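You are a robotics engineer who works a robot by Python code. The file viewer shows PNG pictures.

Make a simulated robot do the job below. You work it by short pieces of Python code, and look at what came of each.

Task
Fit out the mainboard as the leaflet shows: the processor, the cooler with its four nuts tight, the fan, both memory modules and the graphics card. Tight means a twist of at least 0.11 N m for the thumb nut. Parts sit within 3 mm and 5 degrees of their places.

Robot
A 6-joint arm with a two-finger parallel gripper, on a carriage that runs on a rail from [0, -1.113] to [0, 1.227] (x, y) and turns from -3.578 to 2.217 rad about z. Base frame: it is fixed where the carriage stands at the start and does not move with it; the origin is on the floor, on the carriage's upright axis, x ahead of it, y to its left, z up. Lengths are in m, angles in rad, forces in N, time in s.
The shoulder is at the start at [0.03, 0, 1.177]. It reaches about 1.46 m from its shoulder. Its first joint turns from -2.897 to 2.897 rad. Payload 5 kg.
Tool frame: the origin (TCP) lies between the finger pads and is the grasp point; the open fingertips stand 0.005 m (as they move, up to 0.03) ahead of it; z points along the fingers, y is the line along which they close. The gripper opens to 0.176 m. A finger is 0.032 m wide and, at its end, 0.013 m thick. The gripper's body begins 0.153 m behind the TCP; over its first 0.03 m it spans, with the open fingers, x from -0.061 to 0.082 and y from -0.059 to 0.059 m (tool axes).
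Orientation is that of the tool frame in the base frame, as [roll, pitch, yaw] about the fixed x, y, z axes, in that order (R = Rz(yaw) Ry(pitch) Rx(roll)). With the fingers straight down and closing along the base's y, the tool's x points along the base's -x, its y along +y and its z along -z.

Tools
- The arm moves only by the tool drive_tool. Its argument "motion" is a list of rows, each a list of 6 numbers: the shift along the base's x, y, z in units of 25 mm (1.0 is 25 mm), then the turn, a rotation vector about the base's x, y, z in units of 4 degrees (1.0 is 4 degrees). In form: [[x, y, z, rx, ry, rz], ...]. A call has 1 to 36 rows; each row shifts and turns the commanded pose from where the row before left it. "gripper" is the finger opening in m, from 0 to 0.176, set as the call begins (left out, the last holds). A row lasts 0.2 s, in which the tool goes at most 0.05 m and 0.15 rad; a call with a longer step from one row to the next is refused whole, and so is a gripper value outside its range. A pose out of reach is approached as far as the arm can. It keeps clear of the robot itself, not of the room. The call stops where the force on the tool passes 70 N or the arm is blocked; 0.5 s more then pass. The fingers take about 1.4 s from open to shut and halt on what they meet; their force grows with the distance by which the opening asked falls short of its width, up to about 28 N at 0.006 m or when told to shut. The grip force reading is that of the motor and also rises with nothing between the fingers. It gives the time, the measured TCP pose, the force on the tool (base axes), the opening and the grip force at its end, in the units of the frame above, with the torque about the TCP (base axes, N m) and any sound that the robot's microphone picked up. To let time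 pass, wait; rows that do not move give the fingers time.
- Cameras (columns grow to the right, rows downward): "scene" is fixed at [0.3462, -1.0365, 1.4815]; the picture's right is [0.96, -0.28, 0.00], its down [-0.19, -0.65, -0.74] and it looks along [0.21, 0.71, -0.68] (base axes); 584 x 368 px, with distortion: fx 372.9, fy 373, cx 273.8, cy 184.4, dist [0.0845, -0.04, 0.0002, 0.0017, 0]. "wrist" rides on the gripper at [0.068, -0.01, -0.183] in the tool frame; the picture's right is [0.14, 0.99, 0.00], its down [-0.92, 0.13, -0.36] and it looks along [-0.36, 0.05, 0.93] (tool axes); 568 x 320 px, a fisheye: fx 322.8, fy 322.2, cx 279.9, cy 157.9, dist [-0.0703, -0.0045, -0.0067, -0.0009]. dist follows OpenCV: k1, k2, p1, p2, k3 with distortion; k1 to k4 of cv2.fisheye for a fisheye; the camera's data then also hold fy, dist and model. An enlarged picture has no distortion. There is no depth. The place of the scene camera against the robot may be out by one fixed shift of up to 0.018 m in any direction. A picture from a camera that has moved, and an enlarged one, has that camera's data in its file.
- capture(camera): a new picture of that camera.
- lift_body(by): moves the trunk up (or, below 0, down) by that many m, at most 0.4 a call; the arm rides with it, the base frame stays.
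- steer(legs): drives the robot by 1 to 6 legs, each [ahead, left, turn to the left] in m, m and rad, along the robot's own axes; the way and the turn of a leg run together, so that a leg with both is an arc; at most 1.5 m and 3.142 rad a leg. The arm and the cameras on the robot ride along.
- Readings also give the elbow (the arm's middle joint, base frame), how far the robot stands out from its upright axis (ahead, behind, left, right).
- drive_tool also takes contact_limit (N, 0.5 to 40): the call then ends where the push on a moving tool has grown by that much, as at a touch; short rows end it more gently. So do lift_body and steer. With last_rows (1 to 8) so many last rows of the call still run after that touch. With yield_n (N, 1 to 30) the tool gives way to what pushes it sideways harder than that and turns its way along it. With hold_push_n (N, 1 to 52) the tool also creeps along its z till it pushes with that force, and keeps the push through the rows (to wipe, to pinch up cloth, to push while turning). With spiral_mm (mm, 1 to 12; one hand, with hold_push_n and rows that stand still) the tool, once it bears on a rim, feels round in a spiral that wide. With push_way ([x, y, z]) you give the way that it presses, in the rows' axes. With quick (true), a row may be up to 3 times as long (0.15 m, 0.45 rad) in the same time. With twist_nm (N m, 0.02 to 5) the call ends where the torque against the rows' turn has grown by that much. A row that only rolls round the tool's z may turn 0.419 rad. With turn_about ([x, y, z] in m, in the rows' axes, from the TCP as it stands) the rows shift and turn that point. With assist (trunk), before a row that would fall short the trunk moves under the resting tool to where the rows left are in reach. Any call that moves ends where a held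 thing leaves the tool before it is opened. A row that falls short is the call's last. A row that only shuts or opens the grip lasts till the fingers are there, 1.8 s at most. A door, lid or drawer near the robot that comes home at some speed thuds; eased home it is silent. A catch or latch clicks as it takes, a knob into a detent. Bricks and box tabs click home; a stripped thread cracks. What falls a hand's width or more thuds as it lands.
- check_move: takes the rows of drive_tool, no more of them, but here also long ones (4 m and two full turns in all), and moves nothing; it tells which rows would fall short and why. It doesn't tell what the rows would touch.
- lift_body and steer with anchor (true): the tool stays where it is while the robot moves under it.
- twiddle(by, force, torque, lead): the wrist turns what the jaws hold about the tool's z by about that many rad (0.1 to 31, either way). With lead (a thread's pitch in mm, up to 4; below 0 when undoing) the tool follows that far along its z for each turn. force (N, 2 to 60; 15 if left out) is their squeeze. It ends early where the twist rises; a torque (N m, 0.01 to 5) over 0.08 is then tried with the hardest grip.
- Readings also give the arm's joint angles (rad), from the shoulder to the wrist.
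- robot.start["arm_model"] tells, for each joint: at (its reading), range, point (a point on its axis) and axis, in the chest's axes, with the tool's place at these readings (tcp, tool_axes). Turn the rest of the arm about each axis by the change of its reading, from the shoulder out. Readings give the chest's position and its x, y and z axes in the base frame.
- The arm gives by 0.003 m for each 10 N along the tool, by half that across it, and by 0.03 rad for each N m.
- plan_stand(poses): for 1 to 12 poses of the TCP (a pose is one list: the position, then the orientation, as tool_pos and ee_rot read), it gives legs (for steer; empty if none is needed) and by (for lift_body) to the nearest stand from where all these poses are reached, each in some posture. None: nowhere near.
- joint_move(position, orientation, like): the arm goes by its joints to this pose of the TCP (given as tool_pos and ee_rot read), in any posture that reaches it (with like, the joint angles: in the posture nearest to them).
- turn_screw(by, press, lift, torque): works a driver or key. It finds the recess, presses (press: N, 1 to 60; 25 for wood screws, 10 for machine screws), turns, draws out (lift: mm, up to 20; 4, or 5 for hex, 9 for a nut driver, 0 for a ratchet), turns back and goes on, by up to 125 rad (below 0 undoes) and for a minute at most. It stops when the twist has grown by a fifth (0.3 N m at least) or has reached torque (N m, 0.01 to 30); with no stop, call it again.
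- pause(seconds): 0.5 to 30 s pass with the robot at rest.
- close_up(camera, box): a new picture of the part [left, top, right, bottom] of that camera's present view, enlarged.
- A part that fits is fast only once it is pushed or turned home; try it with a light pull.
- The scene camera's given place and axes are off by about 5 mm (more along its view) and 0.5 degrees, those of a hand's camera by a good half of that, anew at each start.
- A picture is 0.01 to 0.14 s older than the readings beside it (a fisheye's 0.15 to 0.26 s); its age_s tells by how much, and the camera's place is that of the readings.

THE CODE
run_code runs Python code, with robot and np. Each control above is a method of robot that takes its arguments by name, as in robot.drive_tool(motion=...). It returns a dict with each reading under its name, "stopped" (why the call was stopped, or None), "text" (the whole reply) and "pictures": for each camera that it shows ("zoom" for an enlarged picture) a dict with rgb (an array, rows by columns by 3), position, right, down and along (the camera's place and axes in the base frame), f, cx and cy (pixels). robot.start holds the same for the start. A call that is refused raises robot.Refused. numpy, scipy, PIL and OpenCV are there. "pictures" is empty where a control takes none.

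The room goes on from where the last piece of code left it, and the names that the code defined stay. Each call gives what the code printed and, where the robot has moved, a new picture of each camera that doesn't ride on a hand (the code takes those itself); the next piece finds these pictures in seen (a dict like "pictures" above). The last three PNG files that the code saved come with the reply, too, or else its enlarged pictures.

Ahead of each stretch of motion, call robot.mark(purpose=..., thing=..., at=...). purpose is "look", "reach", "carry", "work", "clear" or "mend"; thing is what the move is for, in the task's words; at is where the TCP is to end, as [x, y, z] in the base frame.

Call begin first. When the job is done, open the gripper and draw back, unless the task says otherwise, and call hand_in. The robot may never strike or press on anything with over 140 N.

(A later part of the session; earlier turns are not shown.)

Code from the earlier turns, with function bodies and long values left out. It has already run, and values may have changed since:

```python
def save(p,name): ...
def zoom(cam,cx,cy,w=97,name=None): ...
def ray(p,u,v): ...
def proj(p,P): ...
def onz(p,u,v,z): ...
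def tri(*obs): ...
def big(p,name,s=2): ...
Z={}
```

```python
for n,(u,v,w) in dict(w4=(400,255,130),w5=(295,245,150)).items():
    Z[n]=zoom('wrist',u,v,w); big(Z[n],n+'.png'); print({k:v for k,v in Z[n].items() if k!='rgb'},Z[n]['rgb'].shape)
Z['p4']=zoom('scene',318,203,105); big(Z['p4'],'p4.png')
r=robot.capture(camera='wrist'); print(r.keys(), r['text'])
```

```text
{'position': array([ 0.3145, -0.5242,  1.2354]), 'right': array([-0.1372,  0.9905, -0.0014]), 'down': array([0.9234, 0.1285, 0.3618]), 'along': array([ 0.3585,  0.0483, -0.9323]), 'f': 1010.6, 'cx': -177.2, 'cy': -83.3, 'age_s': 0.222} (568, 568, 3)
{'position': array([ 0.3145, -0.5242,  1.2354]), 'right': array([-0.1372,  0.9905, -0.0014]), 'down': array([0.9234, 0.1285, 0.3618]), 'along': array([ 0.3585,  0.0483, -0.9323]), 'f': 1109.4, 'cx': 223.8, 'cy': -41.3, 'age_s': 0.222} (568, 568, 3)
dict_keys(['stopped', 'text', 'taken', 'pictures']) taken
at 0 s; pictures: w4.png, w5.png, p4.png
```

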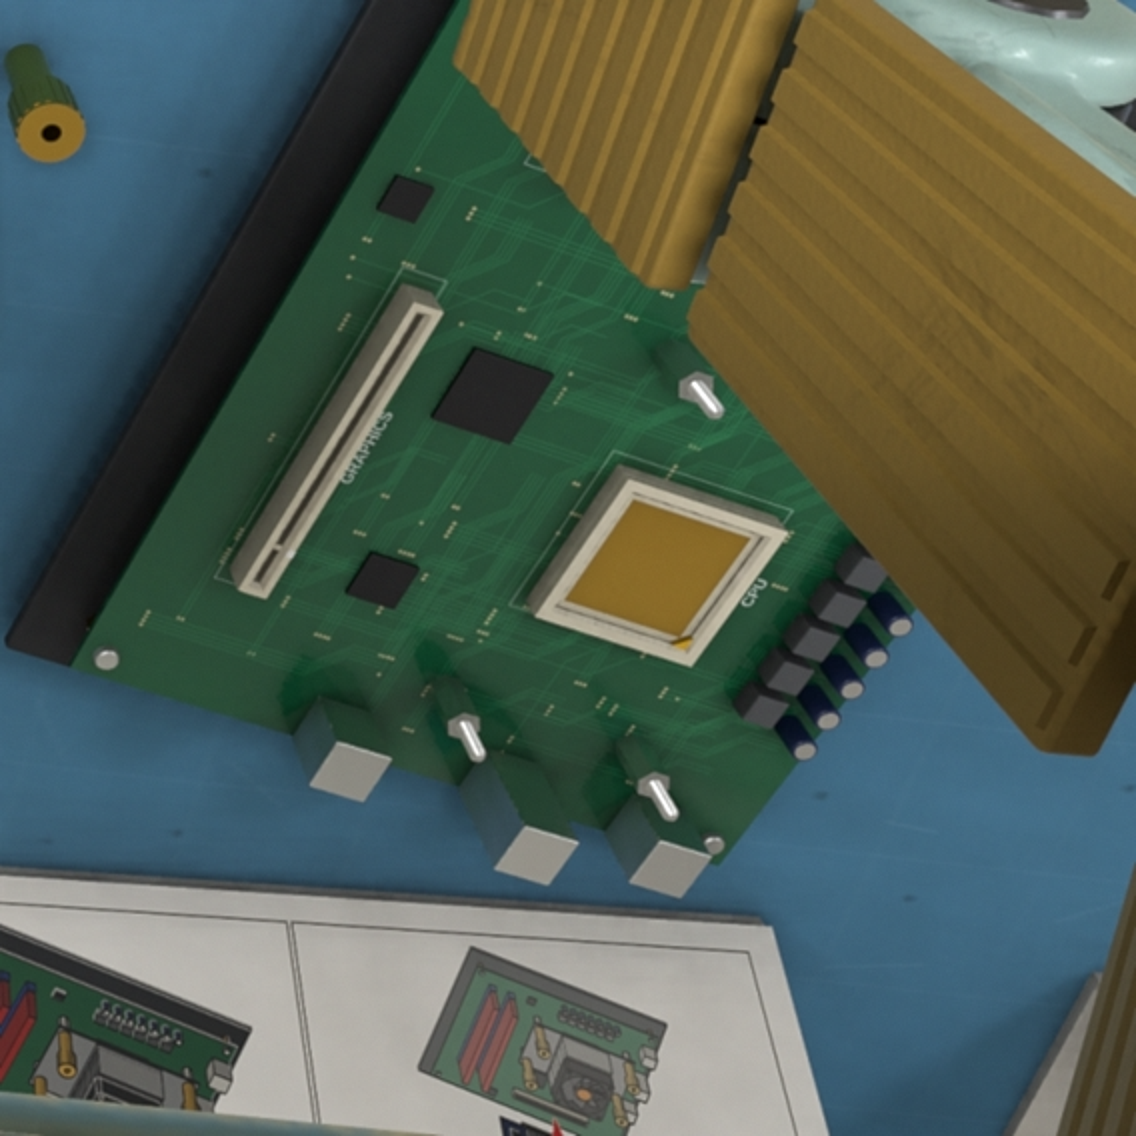

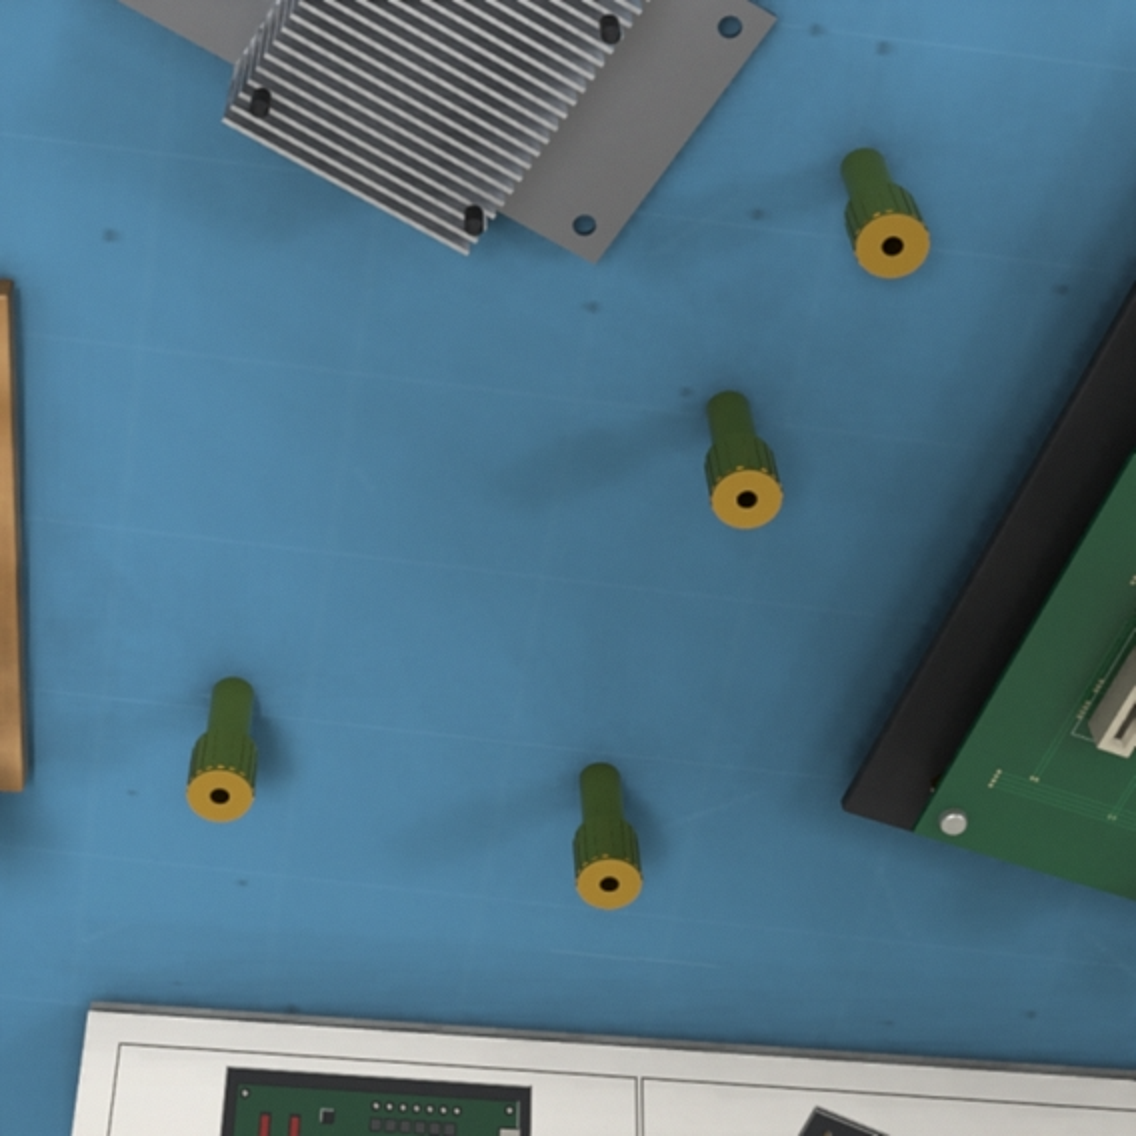

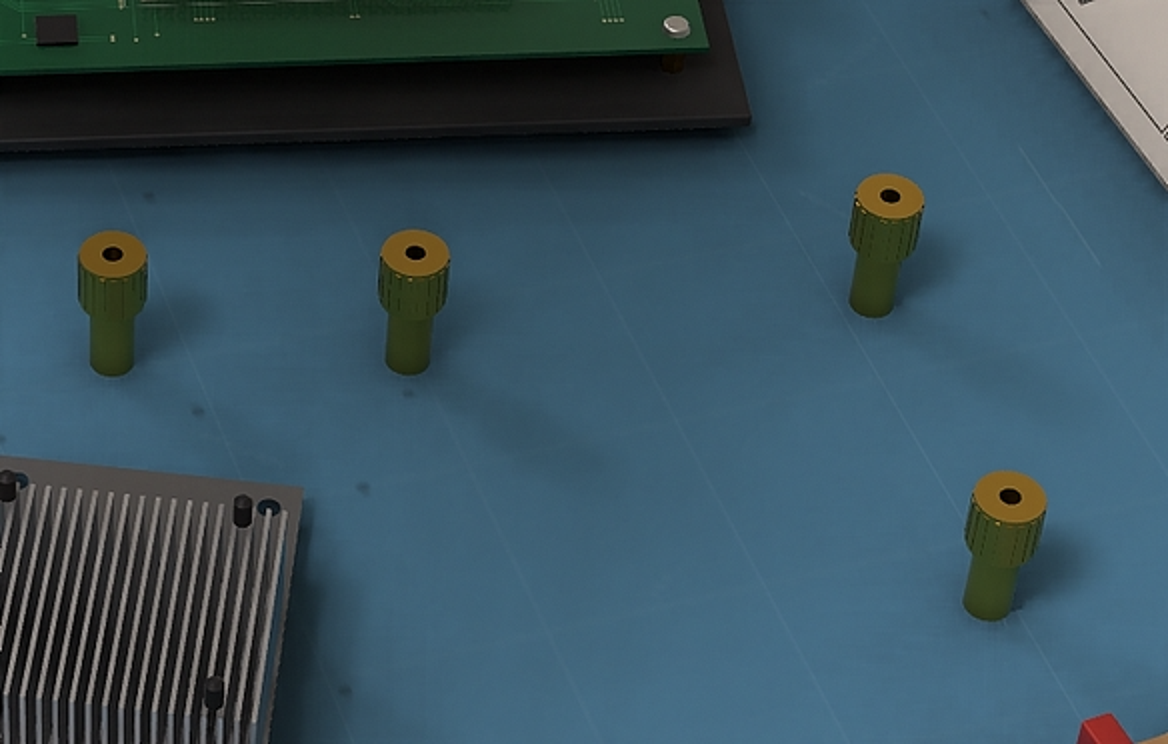

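```python
from scipy.spatial.transform import Rotation as Rot
from scipy.optimize import least_squares
OBS={}   # name -> list of (pic,U,V) in 2x picture coordinates
def add(pic,**pts):
    for k,(U,V) in pts.items():
        OBS.setdefault(k,{})[pic]=(U,V)
add('w5',n1=(892,246),n2=(747,499),n3=(609,884),n4=(220,796),scr1=(954,824))
add('p4',n1=(113,254),n2=(415,253),n3=(890,196),n4=(1010,496),scr1=(677,25))
add('p3',h1=(265,674),h2=(525,704),h3=(583,319),c1=(228,699),c2=(554,737),c3=(615,300),c4=(321,270),s1=(152,526),s2=(263,330),s3=(274,285),s4=(328,254),s5=(321,209),s6=(516,229),s7=(672,301),s8=(714,212),s9=(818,660),n1=(436,80),n2=(721,79),ft1=(258,487),ft4=(302,292),ft3=(600,323))
add('w2',h1=(381,230),h2=(237,461),h3=(712,724),h4=(866,514),c1=(367,182),c2=(190,469),c3=(724,766),c4=(915,505),s1=(659,191),s2=(882,409),s3=(943,445),s4=(957,518),s5=(1029,537),s6=(896,713),s7=(720,812),s8=(819,902),s9=(209,736),n1=(1038,747),n2=(884,1016),ft1=(515,330),ft4=(781,485),ft3=(589,754),ft2=(329,613))
add('p1',f1=(442,350),f2=(510,67),f3=(824,133),f4=(770,424),fh=(636,242),u1=(469,348),u2=(300,544))
add('w1',f1=(694,411),f2=(947,576),f3=(809,781),fh=(754,600),u1=(678,433),u2=(597,229))
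add('b1',k1=(385,352),k2=(618,347),k3=(595,214),k4=(370,220),scr1=(964,666),g4=(268,575),g3=(752,561),g2=(756,586),g1=(269,601),ch4=(306,472),ch3=(418,468),ch2=(427,540),ch1=(313,543))
add('w4',k1=(631,479),k2=(536,615),k3=(691,666),k4=(787,533),scr1=(107,660),g4=(443,311),g3=(266,598),g2=(241,592),g1=(417,302),ch4=(553,374),ch3=(512,444),ch2=(433,420),ch1=(477,349))
add('p2',t1=(151,251),ra1=(724,576),ra4=(415,130),rb1=(841,533),rb4=(523,95),gc1=(1012,414),pd1=(339,428),pd2=(429,397),pd3=(477,476),pd4=(382,507))
add('w3',t1=(944,281),ra1=(355,539),ra4=(871,556),rb1=(371,631),rb4=(877,649),gc1=(313,823),pd1=(686,335),pd2=(682,411),pd3=(592,408),pd4=(585,332))
def uv(U,V): return U/2-0.25,V/2-0.25
for k,o in OBS.items():
    if len({tuple(Z[p]['position']) for p in o})>1:
        print(k,*tri(*[(Z[p],*uv(*q)) for p,q in o.items()]))
```

```text
n1 [ 0.534  -0.4012  0.8392] [0.008, 0.008, 0.0081, 0.0081]
n2 [ 0.5991 -0.4187  0.8379] [0.0074, 0.0073, 0.0074, 0.0073]
n3 [ 0.7088 -0.4305  0.8368] [0.0063, 0.0063]
n4 [ 0.6925 -0.5235  0.84  ] [0.0063, 0.0063]
scr1 [ 0.6927 -0.3484  0.8232] [0.0066, 0.0065, 0.0066, 0.0065]
h1 [ 0.454  -0.5401  0.8208] [0.0082, 0.0082]
h2 [ 0.504  -0.5624  0.8195] [0.0078, 0.0078]
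h3 [ 0.5506 -0.4612  0.8153] [0.008, 0.008]
c1 [ 0.4452 -0.5437  0.8206] [0.0081, 0.0081]
c2 [ 0.5074 -0.5713  0.8186] [0.0078, 0.0078]
c3 [ 0.56   -0.4571  0.8146] [0.0077, 0.0077]
c4 [ 0.497  -0.43    0.8163] [0.0083, 0.0083]
s1 [ 0.4416 -0.4898  0.8145] [0.0085, 0.0085]
s2 [ 0.4802 -0.4393  0.8112] [0.0086, 0.0086]
s3 [ 0.4864 -0.4257  0.8101] [0.0086, 0.0086]
s4 [ 0.5014 -0.4196  0.8098] [0.0084, 0.0084]
s5 [ 0.504  -0.4042  0.8086] [0.0085, 0.0085]
s6 [ 0.5471 -0.4226  0.8073] [0.008, 0.008]
s7 [ 0.5749 -0.4551  0.8075] [0.0077, 0.0077]
s8 [ 0.5945 -0.4301  0.8064] [0.0076, 0.0076]
s9 [ 0.5693 -0.5634  0.811 ] [0.0073, 0.0073]
ft1 [ 0.4605 -0.5135  0.8474] [0.0081, 0.0081]
ft4 [ 0.4845 -0.4613  0.8449] [0.0082, 0.0082]
ft3 [ 0.5451 -0.4876  0.8431] [0.0078, 0.0078]
f1 [ 0.4628 -0.6942  0.8301] [0.0073, 0.0073]
f2 [ 0.4872 -0.6521  0.8288] [0.0075, 0.0075]
f3 [ 0.5297 -0.6762  0.828 ] [0.0071, 0.0071]
fh [ 0.4961 -0.6853  0.8285] [0.0072, 0.0072]
u1 [ 0.4663 -0.6961  0.8321] [0.0073, 0.0073]
u2 [ 0.4358 -0.7126  0.8225] [0.0072, 0.0072]
k1 [ 0.6186 -0.2297  0.8236] [0.0077, 0.0077]
k2 [ 0.6638 -0.2402  0.8228] [0.0073, 0.0073]
k3 [ 0.6768 -0.1923  0.8194] [0.0068, 0.0068]
k4 [ 0.6314 -0.1822  0.8199] [0.0072, 0.0072]
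g4 [ 0.574  -0.2939  0.8287] [0.0079, 0.0079]
g3 [ 0.6635 -0.3143  0.8278] [0.0068, 0.0068]
g2 [ 0.6616 -0.3216  0.8284] [0.0065, 0.0065]
g1 [ 0.5721 -0.301   0.8288] [0.0077, 0.0077]
ch4 [ 0.5935 -0.2565  0.8198] [0.0079, 0.0079]
ch3 [ 0.6155 -0.2599  0.8188] [0.0074, 0.0074]
ch2 [ 0.6096 -0.2831  0.8208] [0.0072, 0.0072]
ch1 [ 0.5881 -0.2781  0.8208] [0.0077, 0.0077]
t1 [ 0.5835 -0.583   0.8162] [0.007, 0.007]
ra1 [ 0.6552 -0.7203  0.8521] [0.0059, 0.0059]
ra4 [ 0.645  -0.5912  0.8498] [0.0064, 0.0064]
rb1 [ 0.6845 -0.7178  0.8516] [0.0059, 0.0059]
rb4 [ 0.675  -0.5882  0.849 ] [0.0062, 0.0062]
gc1 [ 0.7165 -0.7188  0.8832] [0.0054, 0.0054]
pd1 [ 0.6033 -0.6469  0.8241] [0.0066, 0.0066]
pd2 [ 0.6253 -0.6467  0.8265] [0.0068, 0.0068]
pd3 [ 0.6263 -0.6696  0.8278] [0.0065, 0.0065]
pd4 [ 0.6024 -0.6711  0.8287] [0.0063, 0.0063]
at 0 s; pictures: none, as the robot has not moved
```

```python
from scipy.sparse import lil_matrix
def Rm(rpy): return Rot.from_euler('xyz',rpy).as_matrix()
def camR(p):
    M=np.stack([p['right'],p['down'],p['along']],1); U,_,Vt=np.linalg.svd(M); return U@Vt
S=robot.start
R0=Rm(S['ee_rot']); Rtc=R0.T@camR(Z['w1']); ptc=R0.T@(Z['w1']['position']-np.array(S['tool_pos']))
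print(Rtc.T,ptc)
SCP=tuple(Z['p1']['position'])
def vkey(p): return tuple(np.round(np.r_[p['position'],p['right']],4))
def isscene(p): return tuple(p['position'])==SCP
LEVEL=[['n1','n2','n3','n4'],['h1','h2','h3','h4','c1','c2','c3','c4'],['s%d'%i for i in range(1,60)],['ft1','ft2','ft3','ft4'],['f1','f2','f3','f4'],['k1','k2','k3','k4'],['g1','g2','g3','g4'],['ch1','ch2','ch3','ch4'],['ra1','ra4','rb1','rb4']]
CAL=dict(sc=np.zeros(6),wr=np.zeros(6),views={})
PT={}
SIG=dict(vt=0.0005,vr=0.0015)
def campose(p,cal=None,useview=True):
    cal=cal or CAL
    R=camR(p); t=np.array(p['position'],float)
    if isscene(p):
        return Rot.from_rotvec(cal['sc'][3:]).as_matrix()@R, t+cal['sc'][:3]
    Rt=R@Rtc.T; tt=t-Rt@ptc
    v=cal['views'].get(vkey(p)) if useview else None
    if v is not None:
        Rt=Rot.from_rotvec(v[3:]).as_matrix()@Rt; tt=tt+v[:3]
    return Rt@Rot.from_rotvec(cal['wr'][3:]).as_matrix()@Rtc, tt+Rt@(ptc+cal['wr'][:3])
def cor(p,useview=True):
    if isinstance(p,str): p=Z[p]
    R,t=campose(p,useview=useview); q=dict(p); q['position']=t; q['right'],q['down'],q['along']=R.T; return q
EXTRA=[]
def BA(verbose=True):
    global CAL
    inlevel={k for g in LEVEL for k in g}
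    multi=[k for k,o in OBS.items() if len({vkey(Z[p]) for p in o})>1]
    names=list(multi)
    for k in multi:
        if k not in PT: PT[k]=tri(*[(cor(p),*uv(*q)) for p,q in OBS[k].items()])[0]
    for g in LEVEL:
        m=[k for k in g if k in multi]
        for k in g:
            if m and k in OBS and k not in names:
                p,q=next(iter(OBS[k].items())); PT[k]=onz(cor(p),*uv(*q),np.mean([PT[j][2] for j in m])); names.append(k)
    idx={k:i for i,k in enumerate(names)}
    pics=sorted({p for k in names for p in OBS[k]})
    views=sorted({vkey(Z[p]) for p in pics if not isscene(Z[p])})
    rep={}
    for p in pics: rep.setdefault(vkey(Z[p]),Z[p])
    data={p:(np.array([idx[k] for k in names if p in OBS[k]]),np.array([uv(*OBS[k][p]) for k in names if p in OBS[k]]),vkey(Z[p])) for p in pics}
    groups=[np.array([idx[k] for k in g if k in idx]) for g in LEVEL]; groups=[g for g in groups if len(g)>1]
    nv=len(views); nc=12+6*nv
    x0=np.r_[CAL['sc'],CAL['wr'],np.concatenate([CAL['views'].get(v,np.zeros(6)) for v in views]),np.concatenate([PT[k] for k in names])]
    sig=np.r_[[.011]*3,[.009]*3,[.003]*3,[.005]*3,([SIG['vt']]*3+[SIG['vr']]*3)*nv]
    cache={}
    def unp(x): return dict(sc=x[:6],wr=x[6:12],views={v:x[12+6*i:18+6*i] for i,v in enumerate(views)}),x[nc:].reshape(-1,3)
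    def res(x,det=False):
        cal,X=unp(x); out=[]; D={}
        key=x[:nc].tobytes()
        if cache.get('k')!=key: cache['k']=key; cache['p']={v:campose(p,cal) for v,p in rep.items()}
        for p,(ii,q,v) in data.items():
            R,t=cache['p'][v]; c=(X[ii]-t)@R; P=Z[p]
            e=np.stack([P['f']*c[:,0]/c[:,2]+P['cx'],P['f']*c[:,1]/c[:,2]+P['cy']],1)-q
            D[p]=e; e=e.ravel()/0.7
            out.append(np.sign(e)*np.sqrt(2*4*(np.sqrt(1+e*e/4)-1)))
        if det: return D
        for g in groups: out.append((X[g,2]-X[g,2].mean())/0.0001)
        for f in EXTRA: out.append(np.atleast_1d(f(cal,lambda k:X[idx[k]])))
        out.append(x[:nc]/sig)
        return np.concatenate(out)
    s=least_squares(res,x0,x_scale=0.001,max_nfev=25)
    CAL,X=unp(s.x)
    cov=np.linalg.inv(s.jac.T@s.jac); sd=np.sqrt(np.diag(cov))
    global SD
    SD={k:sd[nc+3*i:nc+3*i+3] for k,i in idx.items()}
    for k,i in idx.items(): PT[k]=X[i].copy()
    D=res(s.x,True)
    print('rms',np.sqrt(np.mean(np.concatenate([e.ravel() for e in D.values()])**2)),'\nsc',CAL['sc'],sd[:6],'\nwr',CAL['wr'],sd[6:12])
    if verbose:
        for v in views: print('view',np.array(v[:3]),CAL['views'][v])
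    for p,e in D.items():
        for i,ee in zip(data[p][0],e):
            if np.hypot(*ee)>2: print('  outlier',p,names[i],np.round(2*ee,1))
BA()
def show(*ks):
    for k in ks or PT: print(k,PT[k],SD.get(k))
show()
```

```text
[[ 0.1347  0.9909  0.002 ]
 [-0.9237  0.1263 -0.3617]
 [-0.3586  0.0468  0.9323]] [ 0.0685 -0.0113 -0.1824]
rms 0.2603591502223768 
sc [-0.0116 -0.0006 -0.0005 -0.0033 -0.0016  0.0088] [0.0039 0.01   0.0057 0.0024 0.0023 0.0045] 
wr [-0.0009  0.     -0.     -0.0016 -0.001   0.0015] [0.0029 0.003  0.0029 0.0027 0.0031 0.0043]
view [ 0.3145 -0.5242  1.2354] [ 0.      0.      0.      0.0001 -0.     -0.0001]
n1 [ 0.5224 -0.4067  0.8478] [0.0052 0.0045 0.0088]
n2 [ 0.5855 -0.4242  0.8478] [0.0063 0.0044 0.0088]
n3 [ 0.692  -0.4359  0.8478] [0.0082 0.0044 0.0088]
n4 [ 0.6788 -0.5254  0.8478] [0.0079 0.0036 0.0088]
scr1 [ 0.674  -0.3581  0.8373] [0.0079 0.0055 0.009 ]
h1 [ 0.4467 -0.5407  0.8214] [0.0041 0.0032 0.0092]
h2 [ 0.4961 -0.5629  0.8214] [0.0048 0.0032 0.0092]
h3 [ 0.5402 -0.4642  0.8214] [0.0055 0.0039 0.0092]
c1 [ 0.4379 -0.5444  0.8214] [0.0039 0.0032 0.0092]
c2 [ 0.4992 -0.572   0.8214] [0.0048 0.0032 0.0092]
c3 [ 0.5491 -0.4603  0.8214] [0.0056 0.0039 0.0092]
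c4 [ 0.4876 -0.4331  0.8214] [0.0047 0.0042 0.0092]
s1 [ 0.4342 -0.4907  0.8151] [0.0039 0.0035 0.0094]
s2 [ 0.4714 -0.4418  0.8151] [0.0044 0.0041 0.0094]
s3 [ 0.4772 -0.4288  0.8151] [0.0045 0.0042 0.0094]
s4 [ 0.4919 -0.423   0.8151] [0.0047 0.0043 0.0094]
s5 [ 0.494  -0.4083  0.8151] [0.0048 0.0045 0.0094]
s6 [ 0.536  -0.4269  0.8151] [0.0054 0.0043 0.0094]
s7 [ 0.5636 -0.4585  0.8151] [0.0059 0.004  0.0094]
s8 [ 0.5822 -0.4345  0.8151] [0.0062 0.0043 0.0094]
s9 [ 0.5601 -0.5641  0.8151] [0.0058 0.0033 0.0094]
ft1 [ 0.4527 -0.5145  0.8492] [0.0041 0.0033 0.0087]
ft4 [ 0.4755 -0.4637  0.8492] [0.0045 0.0038 0.0087]
ft3 [ 0.5346 -0.4901  0.8492] [0.0054 0.0036 0.0087]
f1 [ 0.4564 -0.6942  0.8295] [0.0042 0.0041 0.0091]
f2 [ 0.4802 -0.6521  0.8295] [0.0045 0.0037 0.0091]
f3 [ 0.5223 -0.6758  0.8295] [0.0052 0.004  0.0091]
fh [ 0.4893 -0.6851  0.8289] [0.0047 0.004  0.0091]
u1 [ 0.4598 -0.696   0.8317] [0.0043 0.0041 0.009 ]
u2 [ 0.4297 -0.7129  0.8212] [0.0039 0.0044 0.0092]
k1 [ 0.5988 -0.2481  0.8424] [0.0067 0.0073 0.0089]
k2 [ 0.6421 -0.2585  0.8424] [0.0074 0.0072 0.0089]
k3 [ 0.6521 -0.216   0.8424] [0.0076 0.0079 0.0089]
k4 [ 0.6089 -0.2061  0.8424] [0.0069 0.0081 0.0089]
g4 [ 0.5582 -0.3064  0.8434] [0.0059 0.0062 0.0089]
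g3 [ 0.6444 -0.3264  0.8434] [0.0074 0.0059 0.0089]
g2 [ 0.6429 -0.3331  0.8434] [0.0074 0.0058 0.0089]
g1 [ 0.5564 -0.3132  0.8434] [0.0058 0.0061 0.0089]
ch4 [ 0.5759 -0.2721  0.8369] [0.0062 0.0069 0.009 ]
ch3 [ 0.5966 -0.2762  0.8369] [0.0066 0.0068 0.009 ]
ch2 [ 0.5919 -0.2969  0.8369] [0.0065 0.0064 0.009 ]
ch1 [ 0.5712 -0.2921  0.8369] [0.0061 0.0065 0.009 ]
t1 [ 0.574  -0.5834  0.8204] [0.006  0.0034 0.0093]
ra1 [ 0.6462 -0.7188  0.8549] [0.0073 0.0046 0.0086]
ra4 [ 0.634  -0.5913  0.8549] [0.0071 0.0035 0.0086]
rb1 [ 0.6749 -0.7162  0.8549] [0.0079 0.0046 0.0086]
rb4 [ 0.6631 -0.5885  0.8549] [0.0076 0.0035 0.0086]
gc1 [ 0.7062 -0.7169  0.8866] [0.0084 0.0047 0.0081]
pd1 [ 0.5944 -0.6464  0.8274] [0.0064 0.0037 0.0091]
pd2 [ 0.616  -0.6462  0.8302] [0.0068 0.0038 0.0091]
pd3 [ 0.6172 -0.6688  0.8311] [0.0068 0.004  0.0091]
pd4 [ 0.5938 -0.6704  0.8315] [0.0064 0.004  0.0091]
h4 [ 0.4908 -0.4421  0.8214] [0.0047 0.0041 0.0092]
ft2 [ 0.5118 -0.5412  0.8492] [0.005  0.0032 0.0087]
f4 [ 0.4983 -0.718   0.8295] [0.0048 0.0045 0.0091]
at 0 s; pictures: none, as the robot has not moved
```

```python
am=S['arm_model']
Ra=np.array(am['tool_axes']).T; U_,_,V_=np.linalg.svd(Ra); Ra=U_@V_
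Rtc=Ra.T@camR(Z['w1']); ptc=Ra.T@(Z['w1']['position']-(np.array(am['tcp'])+[0,0,1.177])); print(Rtc.T,ptc)
def toolof(p):
    Rt=camR(p)@Rtc.T; return np.array(p['position'])-Rt@ptc,Rt
def now():
    return toolof(robot.capture(camera='wrist')['pictures']['wrist'])
def intool(p):
    "picture with its (corrected) camera expressed in the tool frame"
    if isinstance(p,str): p=Z[p]
    q=dict(p); R=Rot.from_rotvec(CAL['wr'][3:]).as_matrix()@Rtc; q['position']=ptc+CAL['wr'][:3]; q['right'],q['down'],q['along']=R.T; return q
def onplane(p,U,V,n,c):
    o,d=ray(p,*uv(U,V)); n=np.array(n,float); return o+d*(c-o@n)/(d@n)
for q in [(655,262),(666,655),(350,400),(385,872)]: print(onplane(intool('w1'),*q,[0,1,0],-0.088))
# cpu pose
sub={'u1':((-1,1),(469,348)),'u2':((-1,-1),(300,544)),'u3':((1,-1),(490,727))}
lid={'v1':((-1,1),(470,384)),'v2':((-1,-1),(336,539)),'v3':((1,-1),(486,683)),'v4':((1,1),(620,524))}
def f(x):
    R=Rot.from_rotvec(x[3:6]).as_matrix(); o=[]
    for k,(s,q) in sub.items():
        P=x[:3]+R@[s[0]*x[6],s[1]*x[6],0]; o+=list(proj(cor('p1'),P)[0]-uv(*q))
        if k in OBS: o+=list(proj(cor('w1'),P)[0]-uv(*OBS[k]['w1']))
    for k,(s,q) in lid.items(): o+=list(proj(cor('p1'),x[:3]+R@[s[0]*x[7],s[1]*x[7],x[8]])[0]-uv(*q))
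    return o
s=least_squares(f,[.453,-.72,.823,0,0,-1.06,.018,.015,.003],x_scale=.001); print(s.x,s.fun); Rc=Rot.from_rotvec(s.x[3:6]).as_matrix(); print(Rc, np.degrees(np.arccos(Rc[2,2]))); cpu=s.x.copy()
Z['p5']=zoom('scene',289,321,50); big(Z['p5'],'p5.png')
Z['b3']=zoom('scene',294,147,45); big(Z['b3'],'b3.png')
Z['l5']=zoom('scene',406,102,35); big(Z['l5'],'l5.png')
```

```text
[[ 0.1373  0.9905  0.0014]
 [-0.9233  0.1285 -0.362 ]
 [-0.3587  0.0485  0.9322]] [ 0.0681 -0.0104 -0.1831]
[ 0.0158 -0.088  -0.0038]
[-0.0148 -0.088  -0.004 ]
[ 0.017  -0.088  -0.0442]
[-0.0132 -0.088  -0.0443]
[ 0.4542 -0.7196  0.8234  0.359   0.     -1.0269  0.0181  0.0143  0.0028] [-0.0371  0.1967 -0.0878  0.0243  0.053  -0.0703  0.086  -0.5376 -0.2515
 -0.1164  0.0729 -0.0998  0.2633 -0.0176  0.1986  0.0426  0.1005 -0.1184]
[[ 0.5227  0.836  -0.1668]
 [-0.836   0.4644 -0.2923]
 [-0.1669  0.2923  0.9417]] 19.668566778393103
at 0 s; pictures: p5.png, b3.png, l5.png
```

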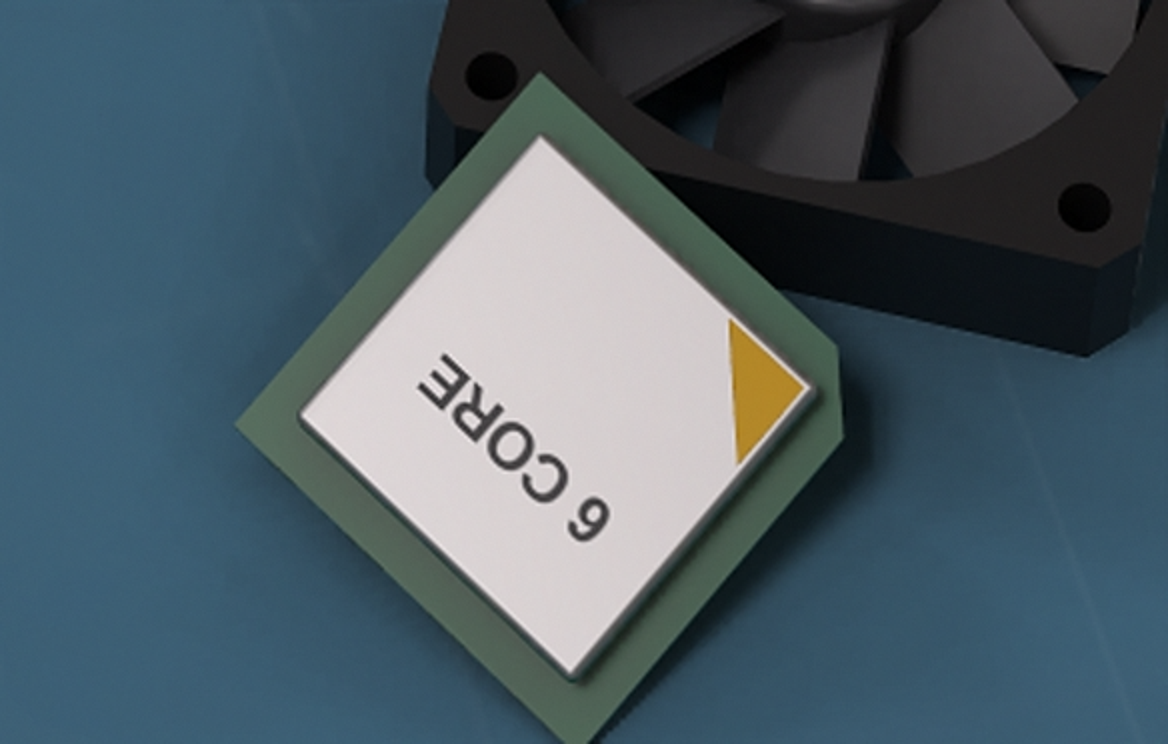

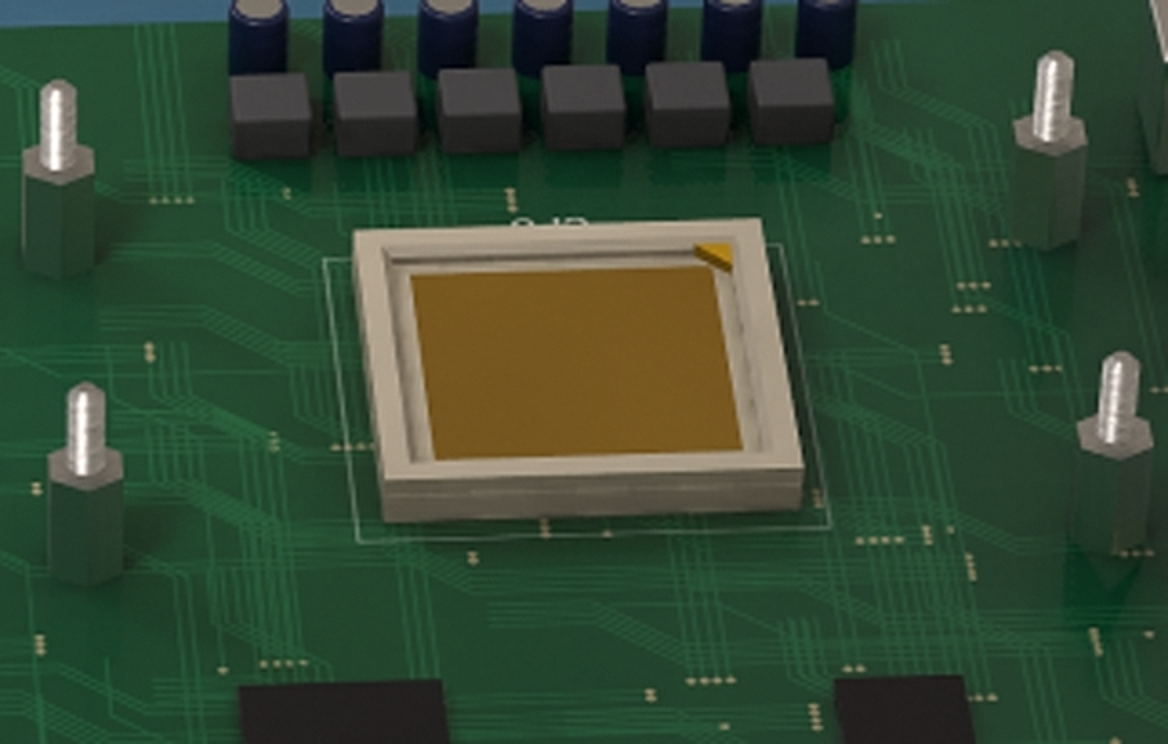

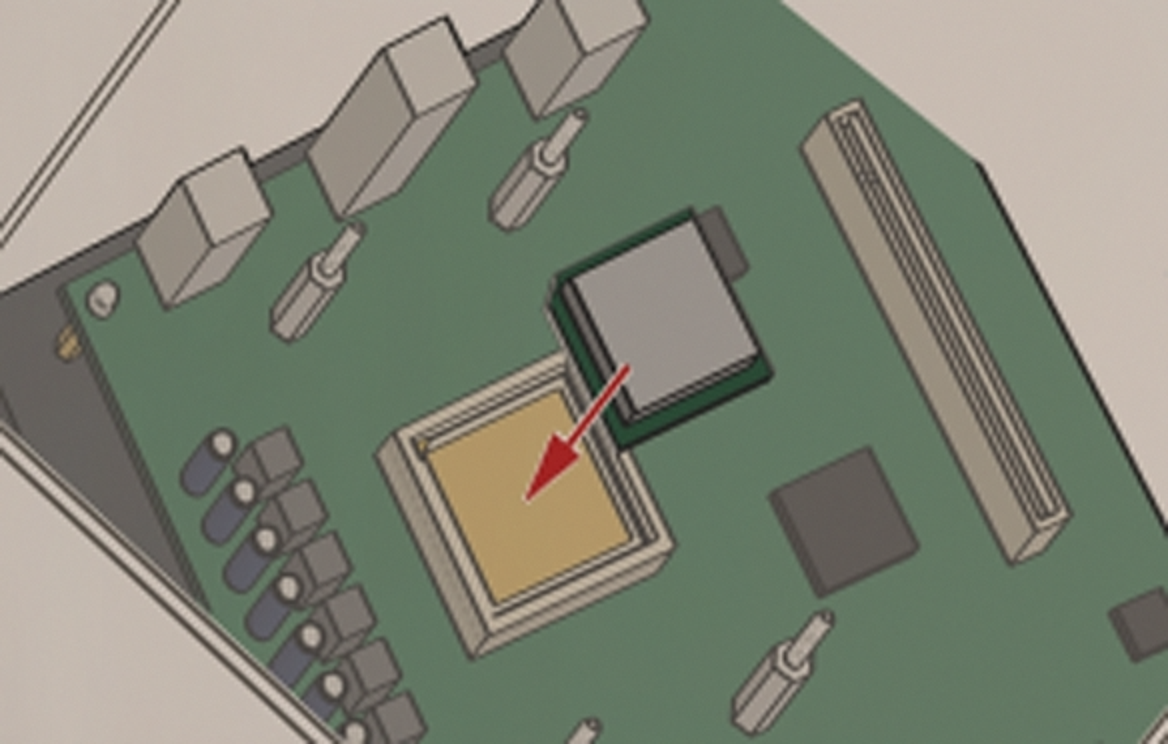

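```python
from scipy.spatial.transform import Slerp
from scipy.ndimage import gaussian_filter1d
def Rdown(yawdeg):
    "fingers down; yaw 0 = start orientation (closing along base y)"
    return Rot.from_euler('z',yawdeg,degrees=True).as_matrix()@np.diag([-1.,1,-1])
CMD=list(now())
def plan(wps,v=0.18,w=0.6,blend=0.012,start=None,nmin=2):
    "wps: list of (pos,R or None); rounded corners, eased speed"
    p0,R0=start or CMD
    P=[np.array(p0,float)];Rs=[R0]
    for p,R in wps: P.append(np.array(p,float)); Rs.append(Rs[-1] if R is None else R)
    T=[0]
    for i in range(1,len(P)):
        a=Rot.from_matrix(Rs[i]@Rs[i-1].T).magnitude(); T.append(T[-1]+max(np.linalg.norm(P[i]-P[i-1])/v,a/w,1e-3))
    T=np.array(T);P=np.array(P); sl=Slerp(T,Rot.from_matrix(np.array(Rs)))
    ta=min(0.5,T[-1]); tot=T[-1]+ta; n=max(nmin,int(np.ceil(tot/0.2)))
    t=np.linspace(0,tot,2001); sp=np.minimum(1,np.minimum(t,tot-t)/ta); s=np.cumsum(sp); s=s/s[-1]*T[-1]
    si=np.clip(np.interp(np.linspace(0,tot,n+1),t,s),0,T[-1]); si[0]=0; si[-1]=T[-1]
    out=[]
    for x in si:
        h=min(blend*2/v,x,T[-1]-x); xs=np.linspace(x-h,x+h,11)
        out.append(np.array([np.interp(xs,T,P[:,k]).mean() for k in range(3)]))
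    RR=sl(si)
    return [list(map(float,np.r_[(out[i+1]-out[i])/0.025,np.degrees((RR[i+1]*RR[i].inv()).as_rotvec())/4])) for i in range(n)],(P[-1],Rs[-1])
def rep(r):
    global LAST
    LAST=r
    p,R=now()
    print('t',r.get('time_s'),'stop',r['stopped'],'| pos',p,'read',r.get('tool_pos'),'err mm',np.round((p-CMD[0])*1e3,2),'deg',np.round(np.degrees(Rot.from_matrix(R@CMD[1].T).as_rotvec()),2),'| F',r.get('force'),'T',r.get('torque'),'w',r.get('width'),r.get('gripper_force'))
    known={'stopped','text','time_s','tool_pos','ee_rot','force','torque','width','gripper_force','joint angles','elbow','trunk travel left (down, up)','robot x, y, heading','stands out','chest position','chest axes','pictures'}
    ex={k:v for k,v in r.items() if k not in known}
    if ex: print('   ',ex)
def go(wps,gripper=None,hold=0,v=0.18,w=0.6,blend=0.012,nmin=2,**kw):
    rows,end=plan(wps,v,w,blend,nmin=nmin); rows+=[[0.]*6]*hold
    if gripper is not None: kw['gripper']=gripper
    for i in range(0,len(rows),36):
        r=robot.drive_tool(motion=rows[i:i+36],**kw)
        if r['stopped']: break
    CMD[:]=end
    rep(r)
    if r['stopped']: CMD[:]=now()
    return r
def chk(wps,**k):
    rows,_=plan(wps,**k); print(len(rows),robot.check_move(motion=rows[:36])['text'])
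nrm=Rc[:,2]; y=-Rc[:,0]; Rg=np.stack([np.cross(y,-nrm),y,-nrm],1)
ph=cpu[:3]+nrm*0.10
print(ph); chk([(ph,Rg)])
chk([(ph,Rg),([0.625,-0.232,0.95],Rdown(77)),([0.625,-0.232,0.86],None)])
```

```text
[ 0.4375 -0.7488  0.9176]
11 every row is in reach
28 every row is in reach
at 0 s; pictures: scene
```

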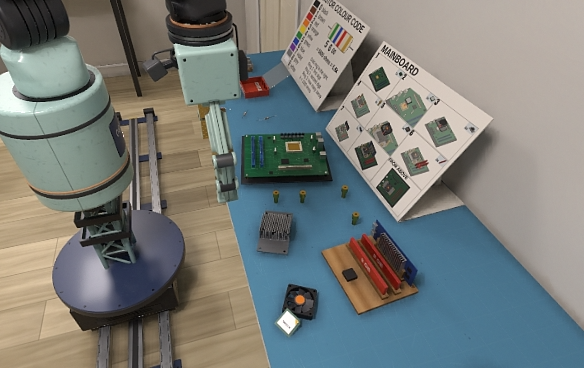

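```python
for n,(u,v,w) in dict(r1=(372,245,90),r2=(390,280,90)).items(): Z[n]=zoom('scene',u,v,w)
robot.mark(purpose='reach',thing='processor',at=[float(a) for a in cpu[:3]+nrm*0.03])
go([(ph,Rg)],gripper=0.040)
Z['A']=robot.capture(camera='wrist')['pictures']['wrist']; big(Z['A'],'A.png')
def zat(cam,P,w,name,sv=True):
    p=robot.capture(camera=cam)['pictures'][cam]
    u,v=proj(cor(p),P)[0]; Z[name]=zoom(cam,u,v,w)
    if sv: big(Z[name],name+'.png')
    return Z[name]
zat('wrist',cpu[:3]+[.012,.012,0],150,'A1')
zat('scene',CMD[0]+CMD[1]@[0,0,0.035],97,'As');
```

```text
t 2.7 stop None | pos [ 0.4381 -0.7475  0.9197] read [0.4375, -0.7477, 0.9177] err mm [0.65 1.26 2.12] deg [ 0.43 -0.01  0.03] | F [-0.6, -0.4, -1.1] T [-0.02, -0.02, -0.01] w 0.0399 0.1
    {"joints allow a turn about the tool's z of": [4.887, -1.047]}
at 3 s; pictures: scene, A.png, A1.png, As.png
```

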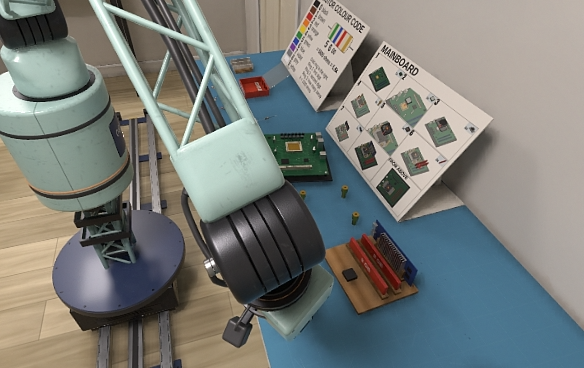

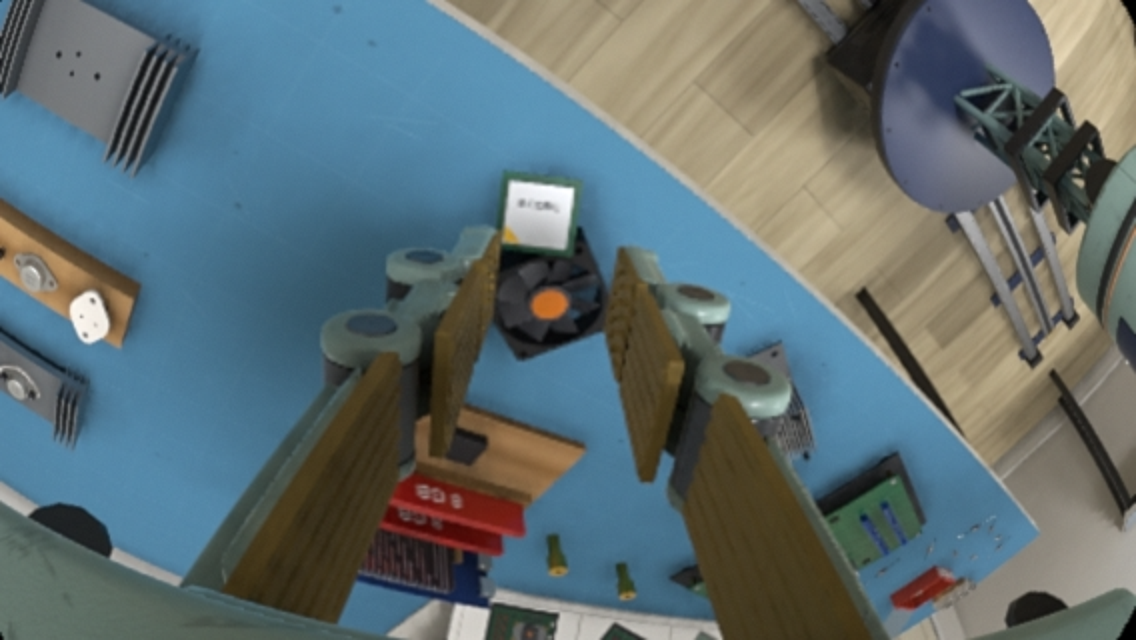

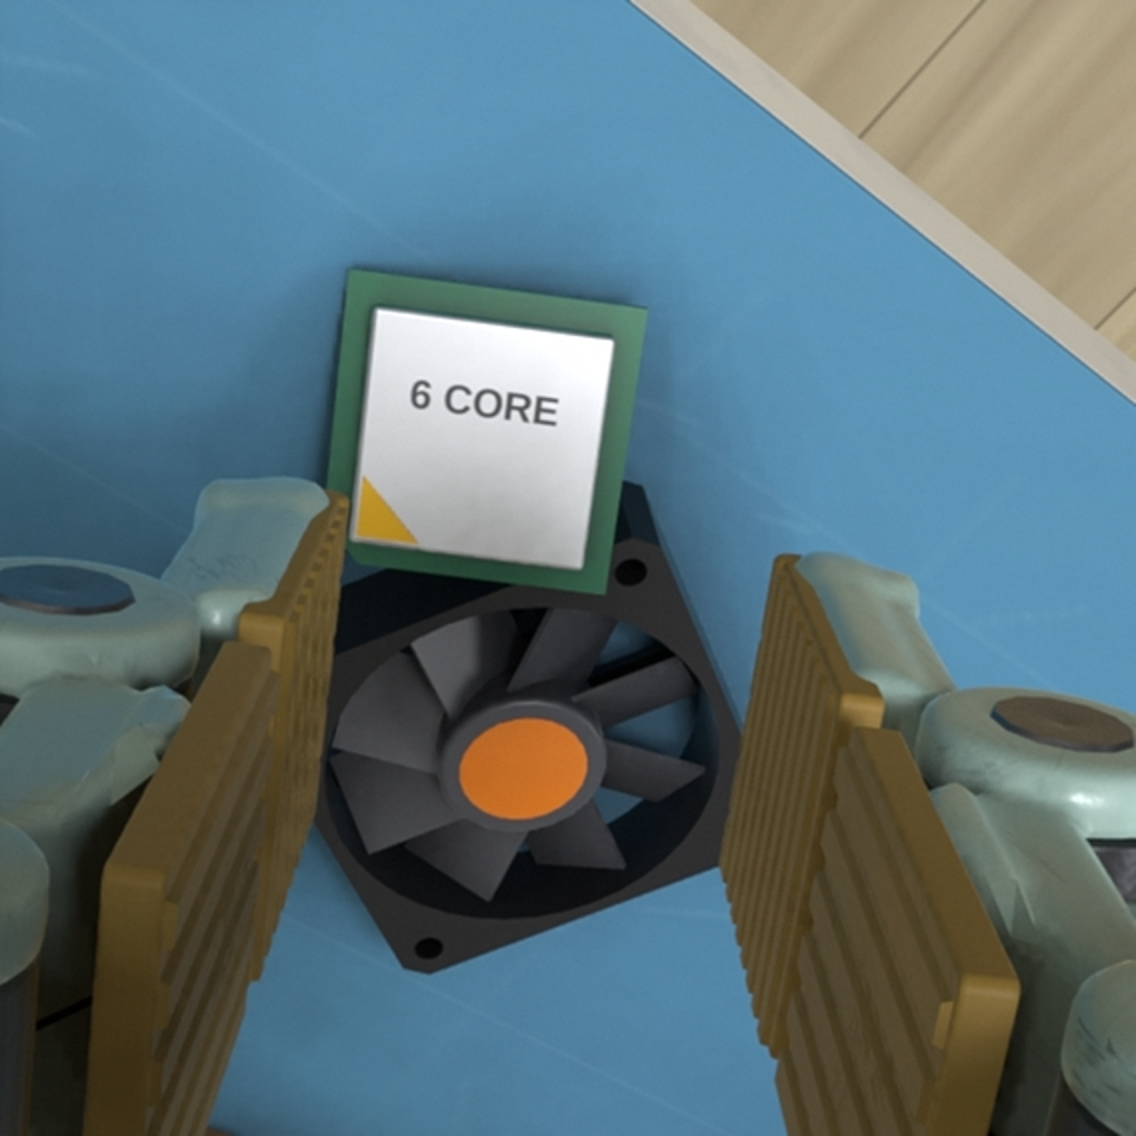

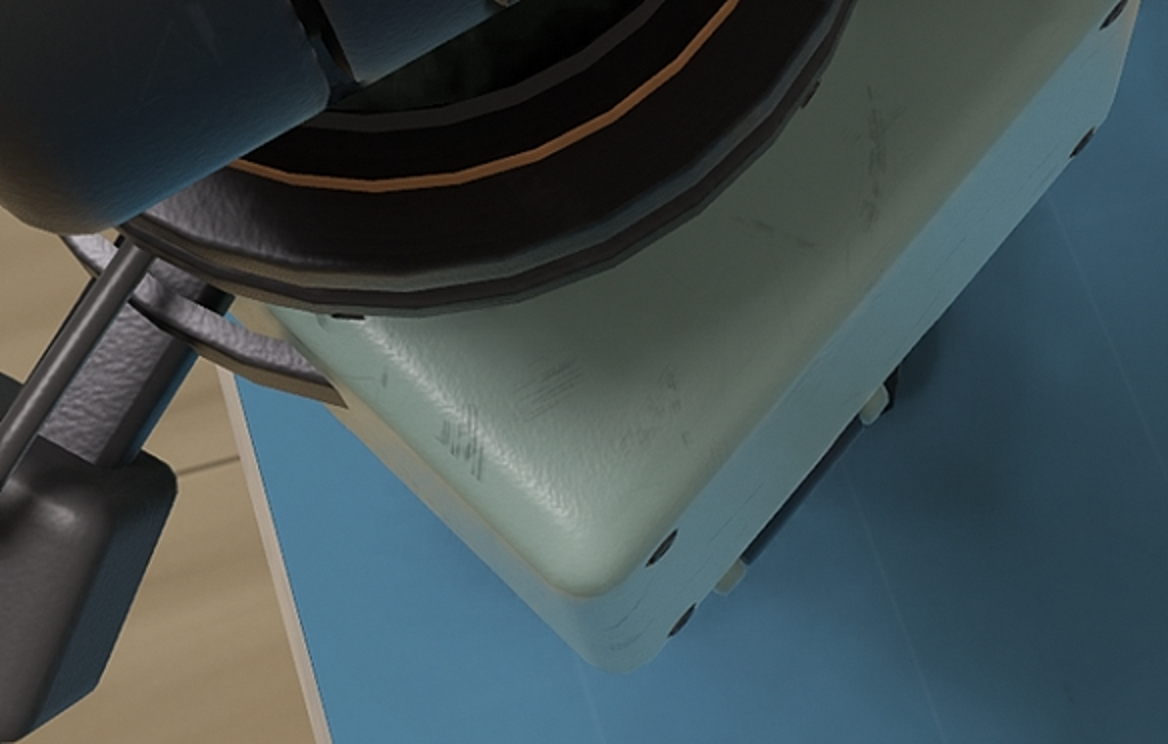

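```python
print(LAST['text']); print(Rot.from_matrix(Rg).as_euler('xyz'), Rot.from_matrix(now()[1]).as_euler('xyz'),now()[0]); print(toolof(Z['A'])[0],toolof(Z['A1'])[0])
def fk(r):
    q=r['joint angles']; p=np.array(am['tcp'],float); R=Ra.copy()
    for j in range(6,-1,-1):
        a=np.array(am['axis'][j],float)
        if not a.any(): continue
        Q=Rot.from_rotvec(a/np.linalg.norm(a)*(q[j]-am['at'][j])).as_matrix(); c=np.array(am['point'][j]); p=c+Q@(p-c); R=Q@R
    return p+[0,0,1.177],R
p,R=fk(LAST); print('fk',p,Rot.from_matrix(R).as_euler('xyz'))
Z['A2']=zoom('wrist',275,135,95); big(Z['A2'],'A2.png')
Z['A3']=zoom('wrist',270,255,130); big(Z['A3'],'A3.png')
Z['A4']=zoom('wrist',420,235,130); big(Z['A4'],'A4.png')
```

```text
time_s: 2.7
tool_pos: [0.4375, -0.7477, 0.9177]
ee_rot: [2.96, 0.299, -2.637]
force: [-0.6, -0.4, -1.1]
torque: [-0.02, -0.02, -0.01]
width: 0.0399
gripper_force: 0.1
joint angles: [1.176, 0.935, 0.0, 1.407, 0.316, 1.044, -1.902]
elbow: [0.2399, -0.5049, 1.5234]
joints allow a turn about the tool's z of: [4.887, -1.047]
trunk travel left (down, up): [-0.144, 0.206]
robot x, y, heading: [-0.0006, -0.0003, 0.001]
stands out: [0.476, 0.247, 1.457, 1.343]
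chest position: [0.0, -0.0009, 1.1767]
chest axes: [[1.0, 0.0, 0.0], [0.0, 1.0, -0.0001], [0.0, 0.0001, 1.0]]
[ 2.9662  0.2966 -2.6345] [ 2.9594  0.3004 -2.636 ] [ 0.4381 -0.7475  0.9197]
[ 0.4381 -0.7475  0.9197] [ 0.4381 -0.7475  0.9197]
fk [ 0.4385 -0.7478  0.918 ] [ 2.9592  0.2997 -2.6367]
at 3 s; pictures: A2.png, A3.png, A4.png
```

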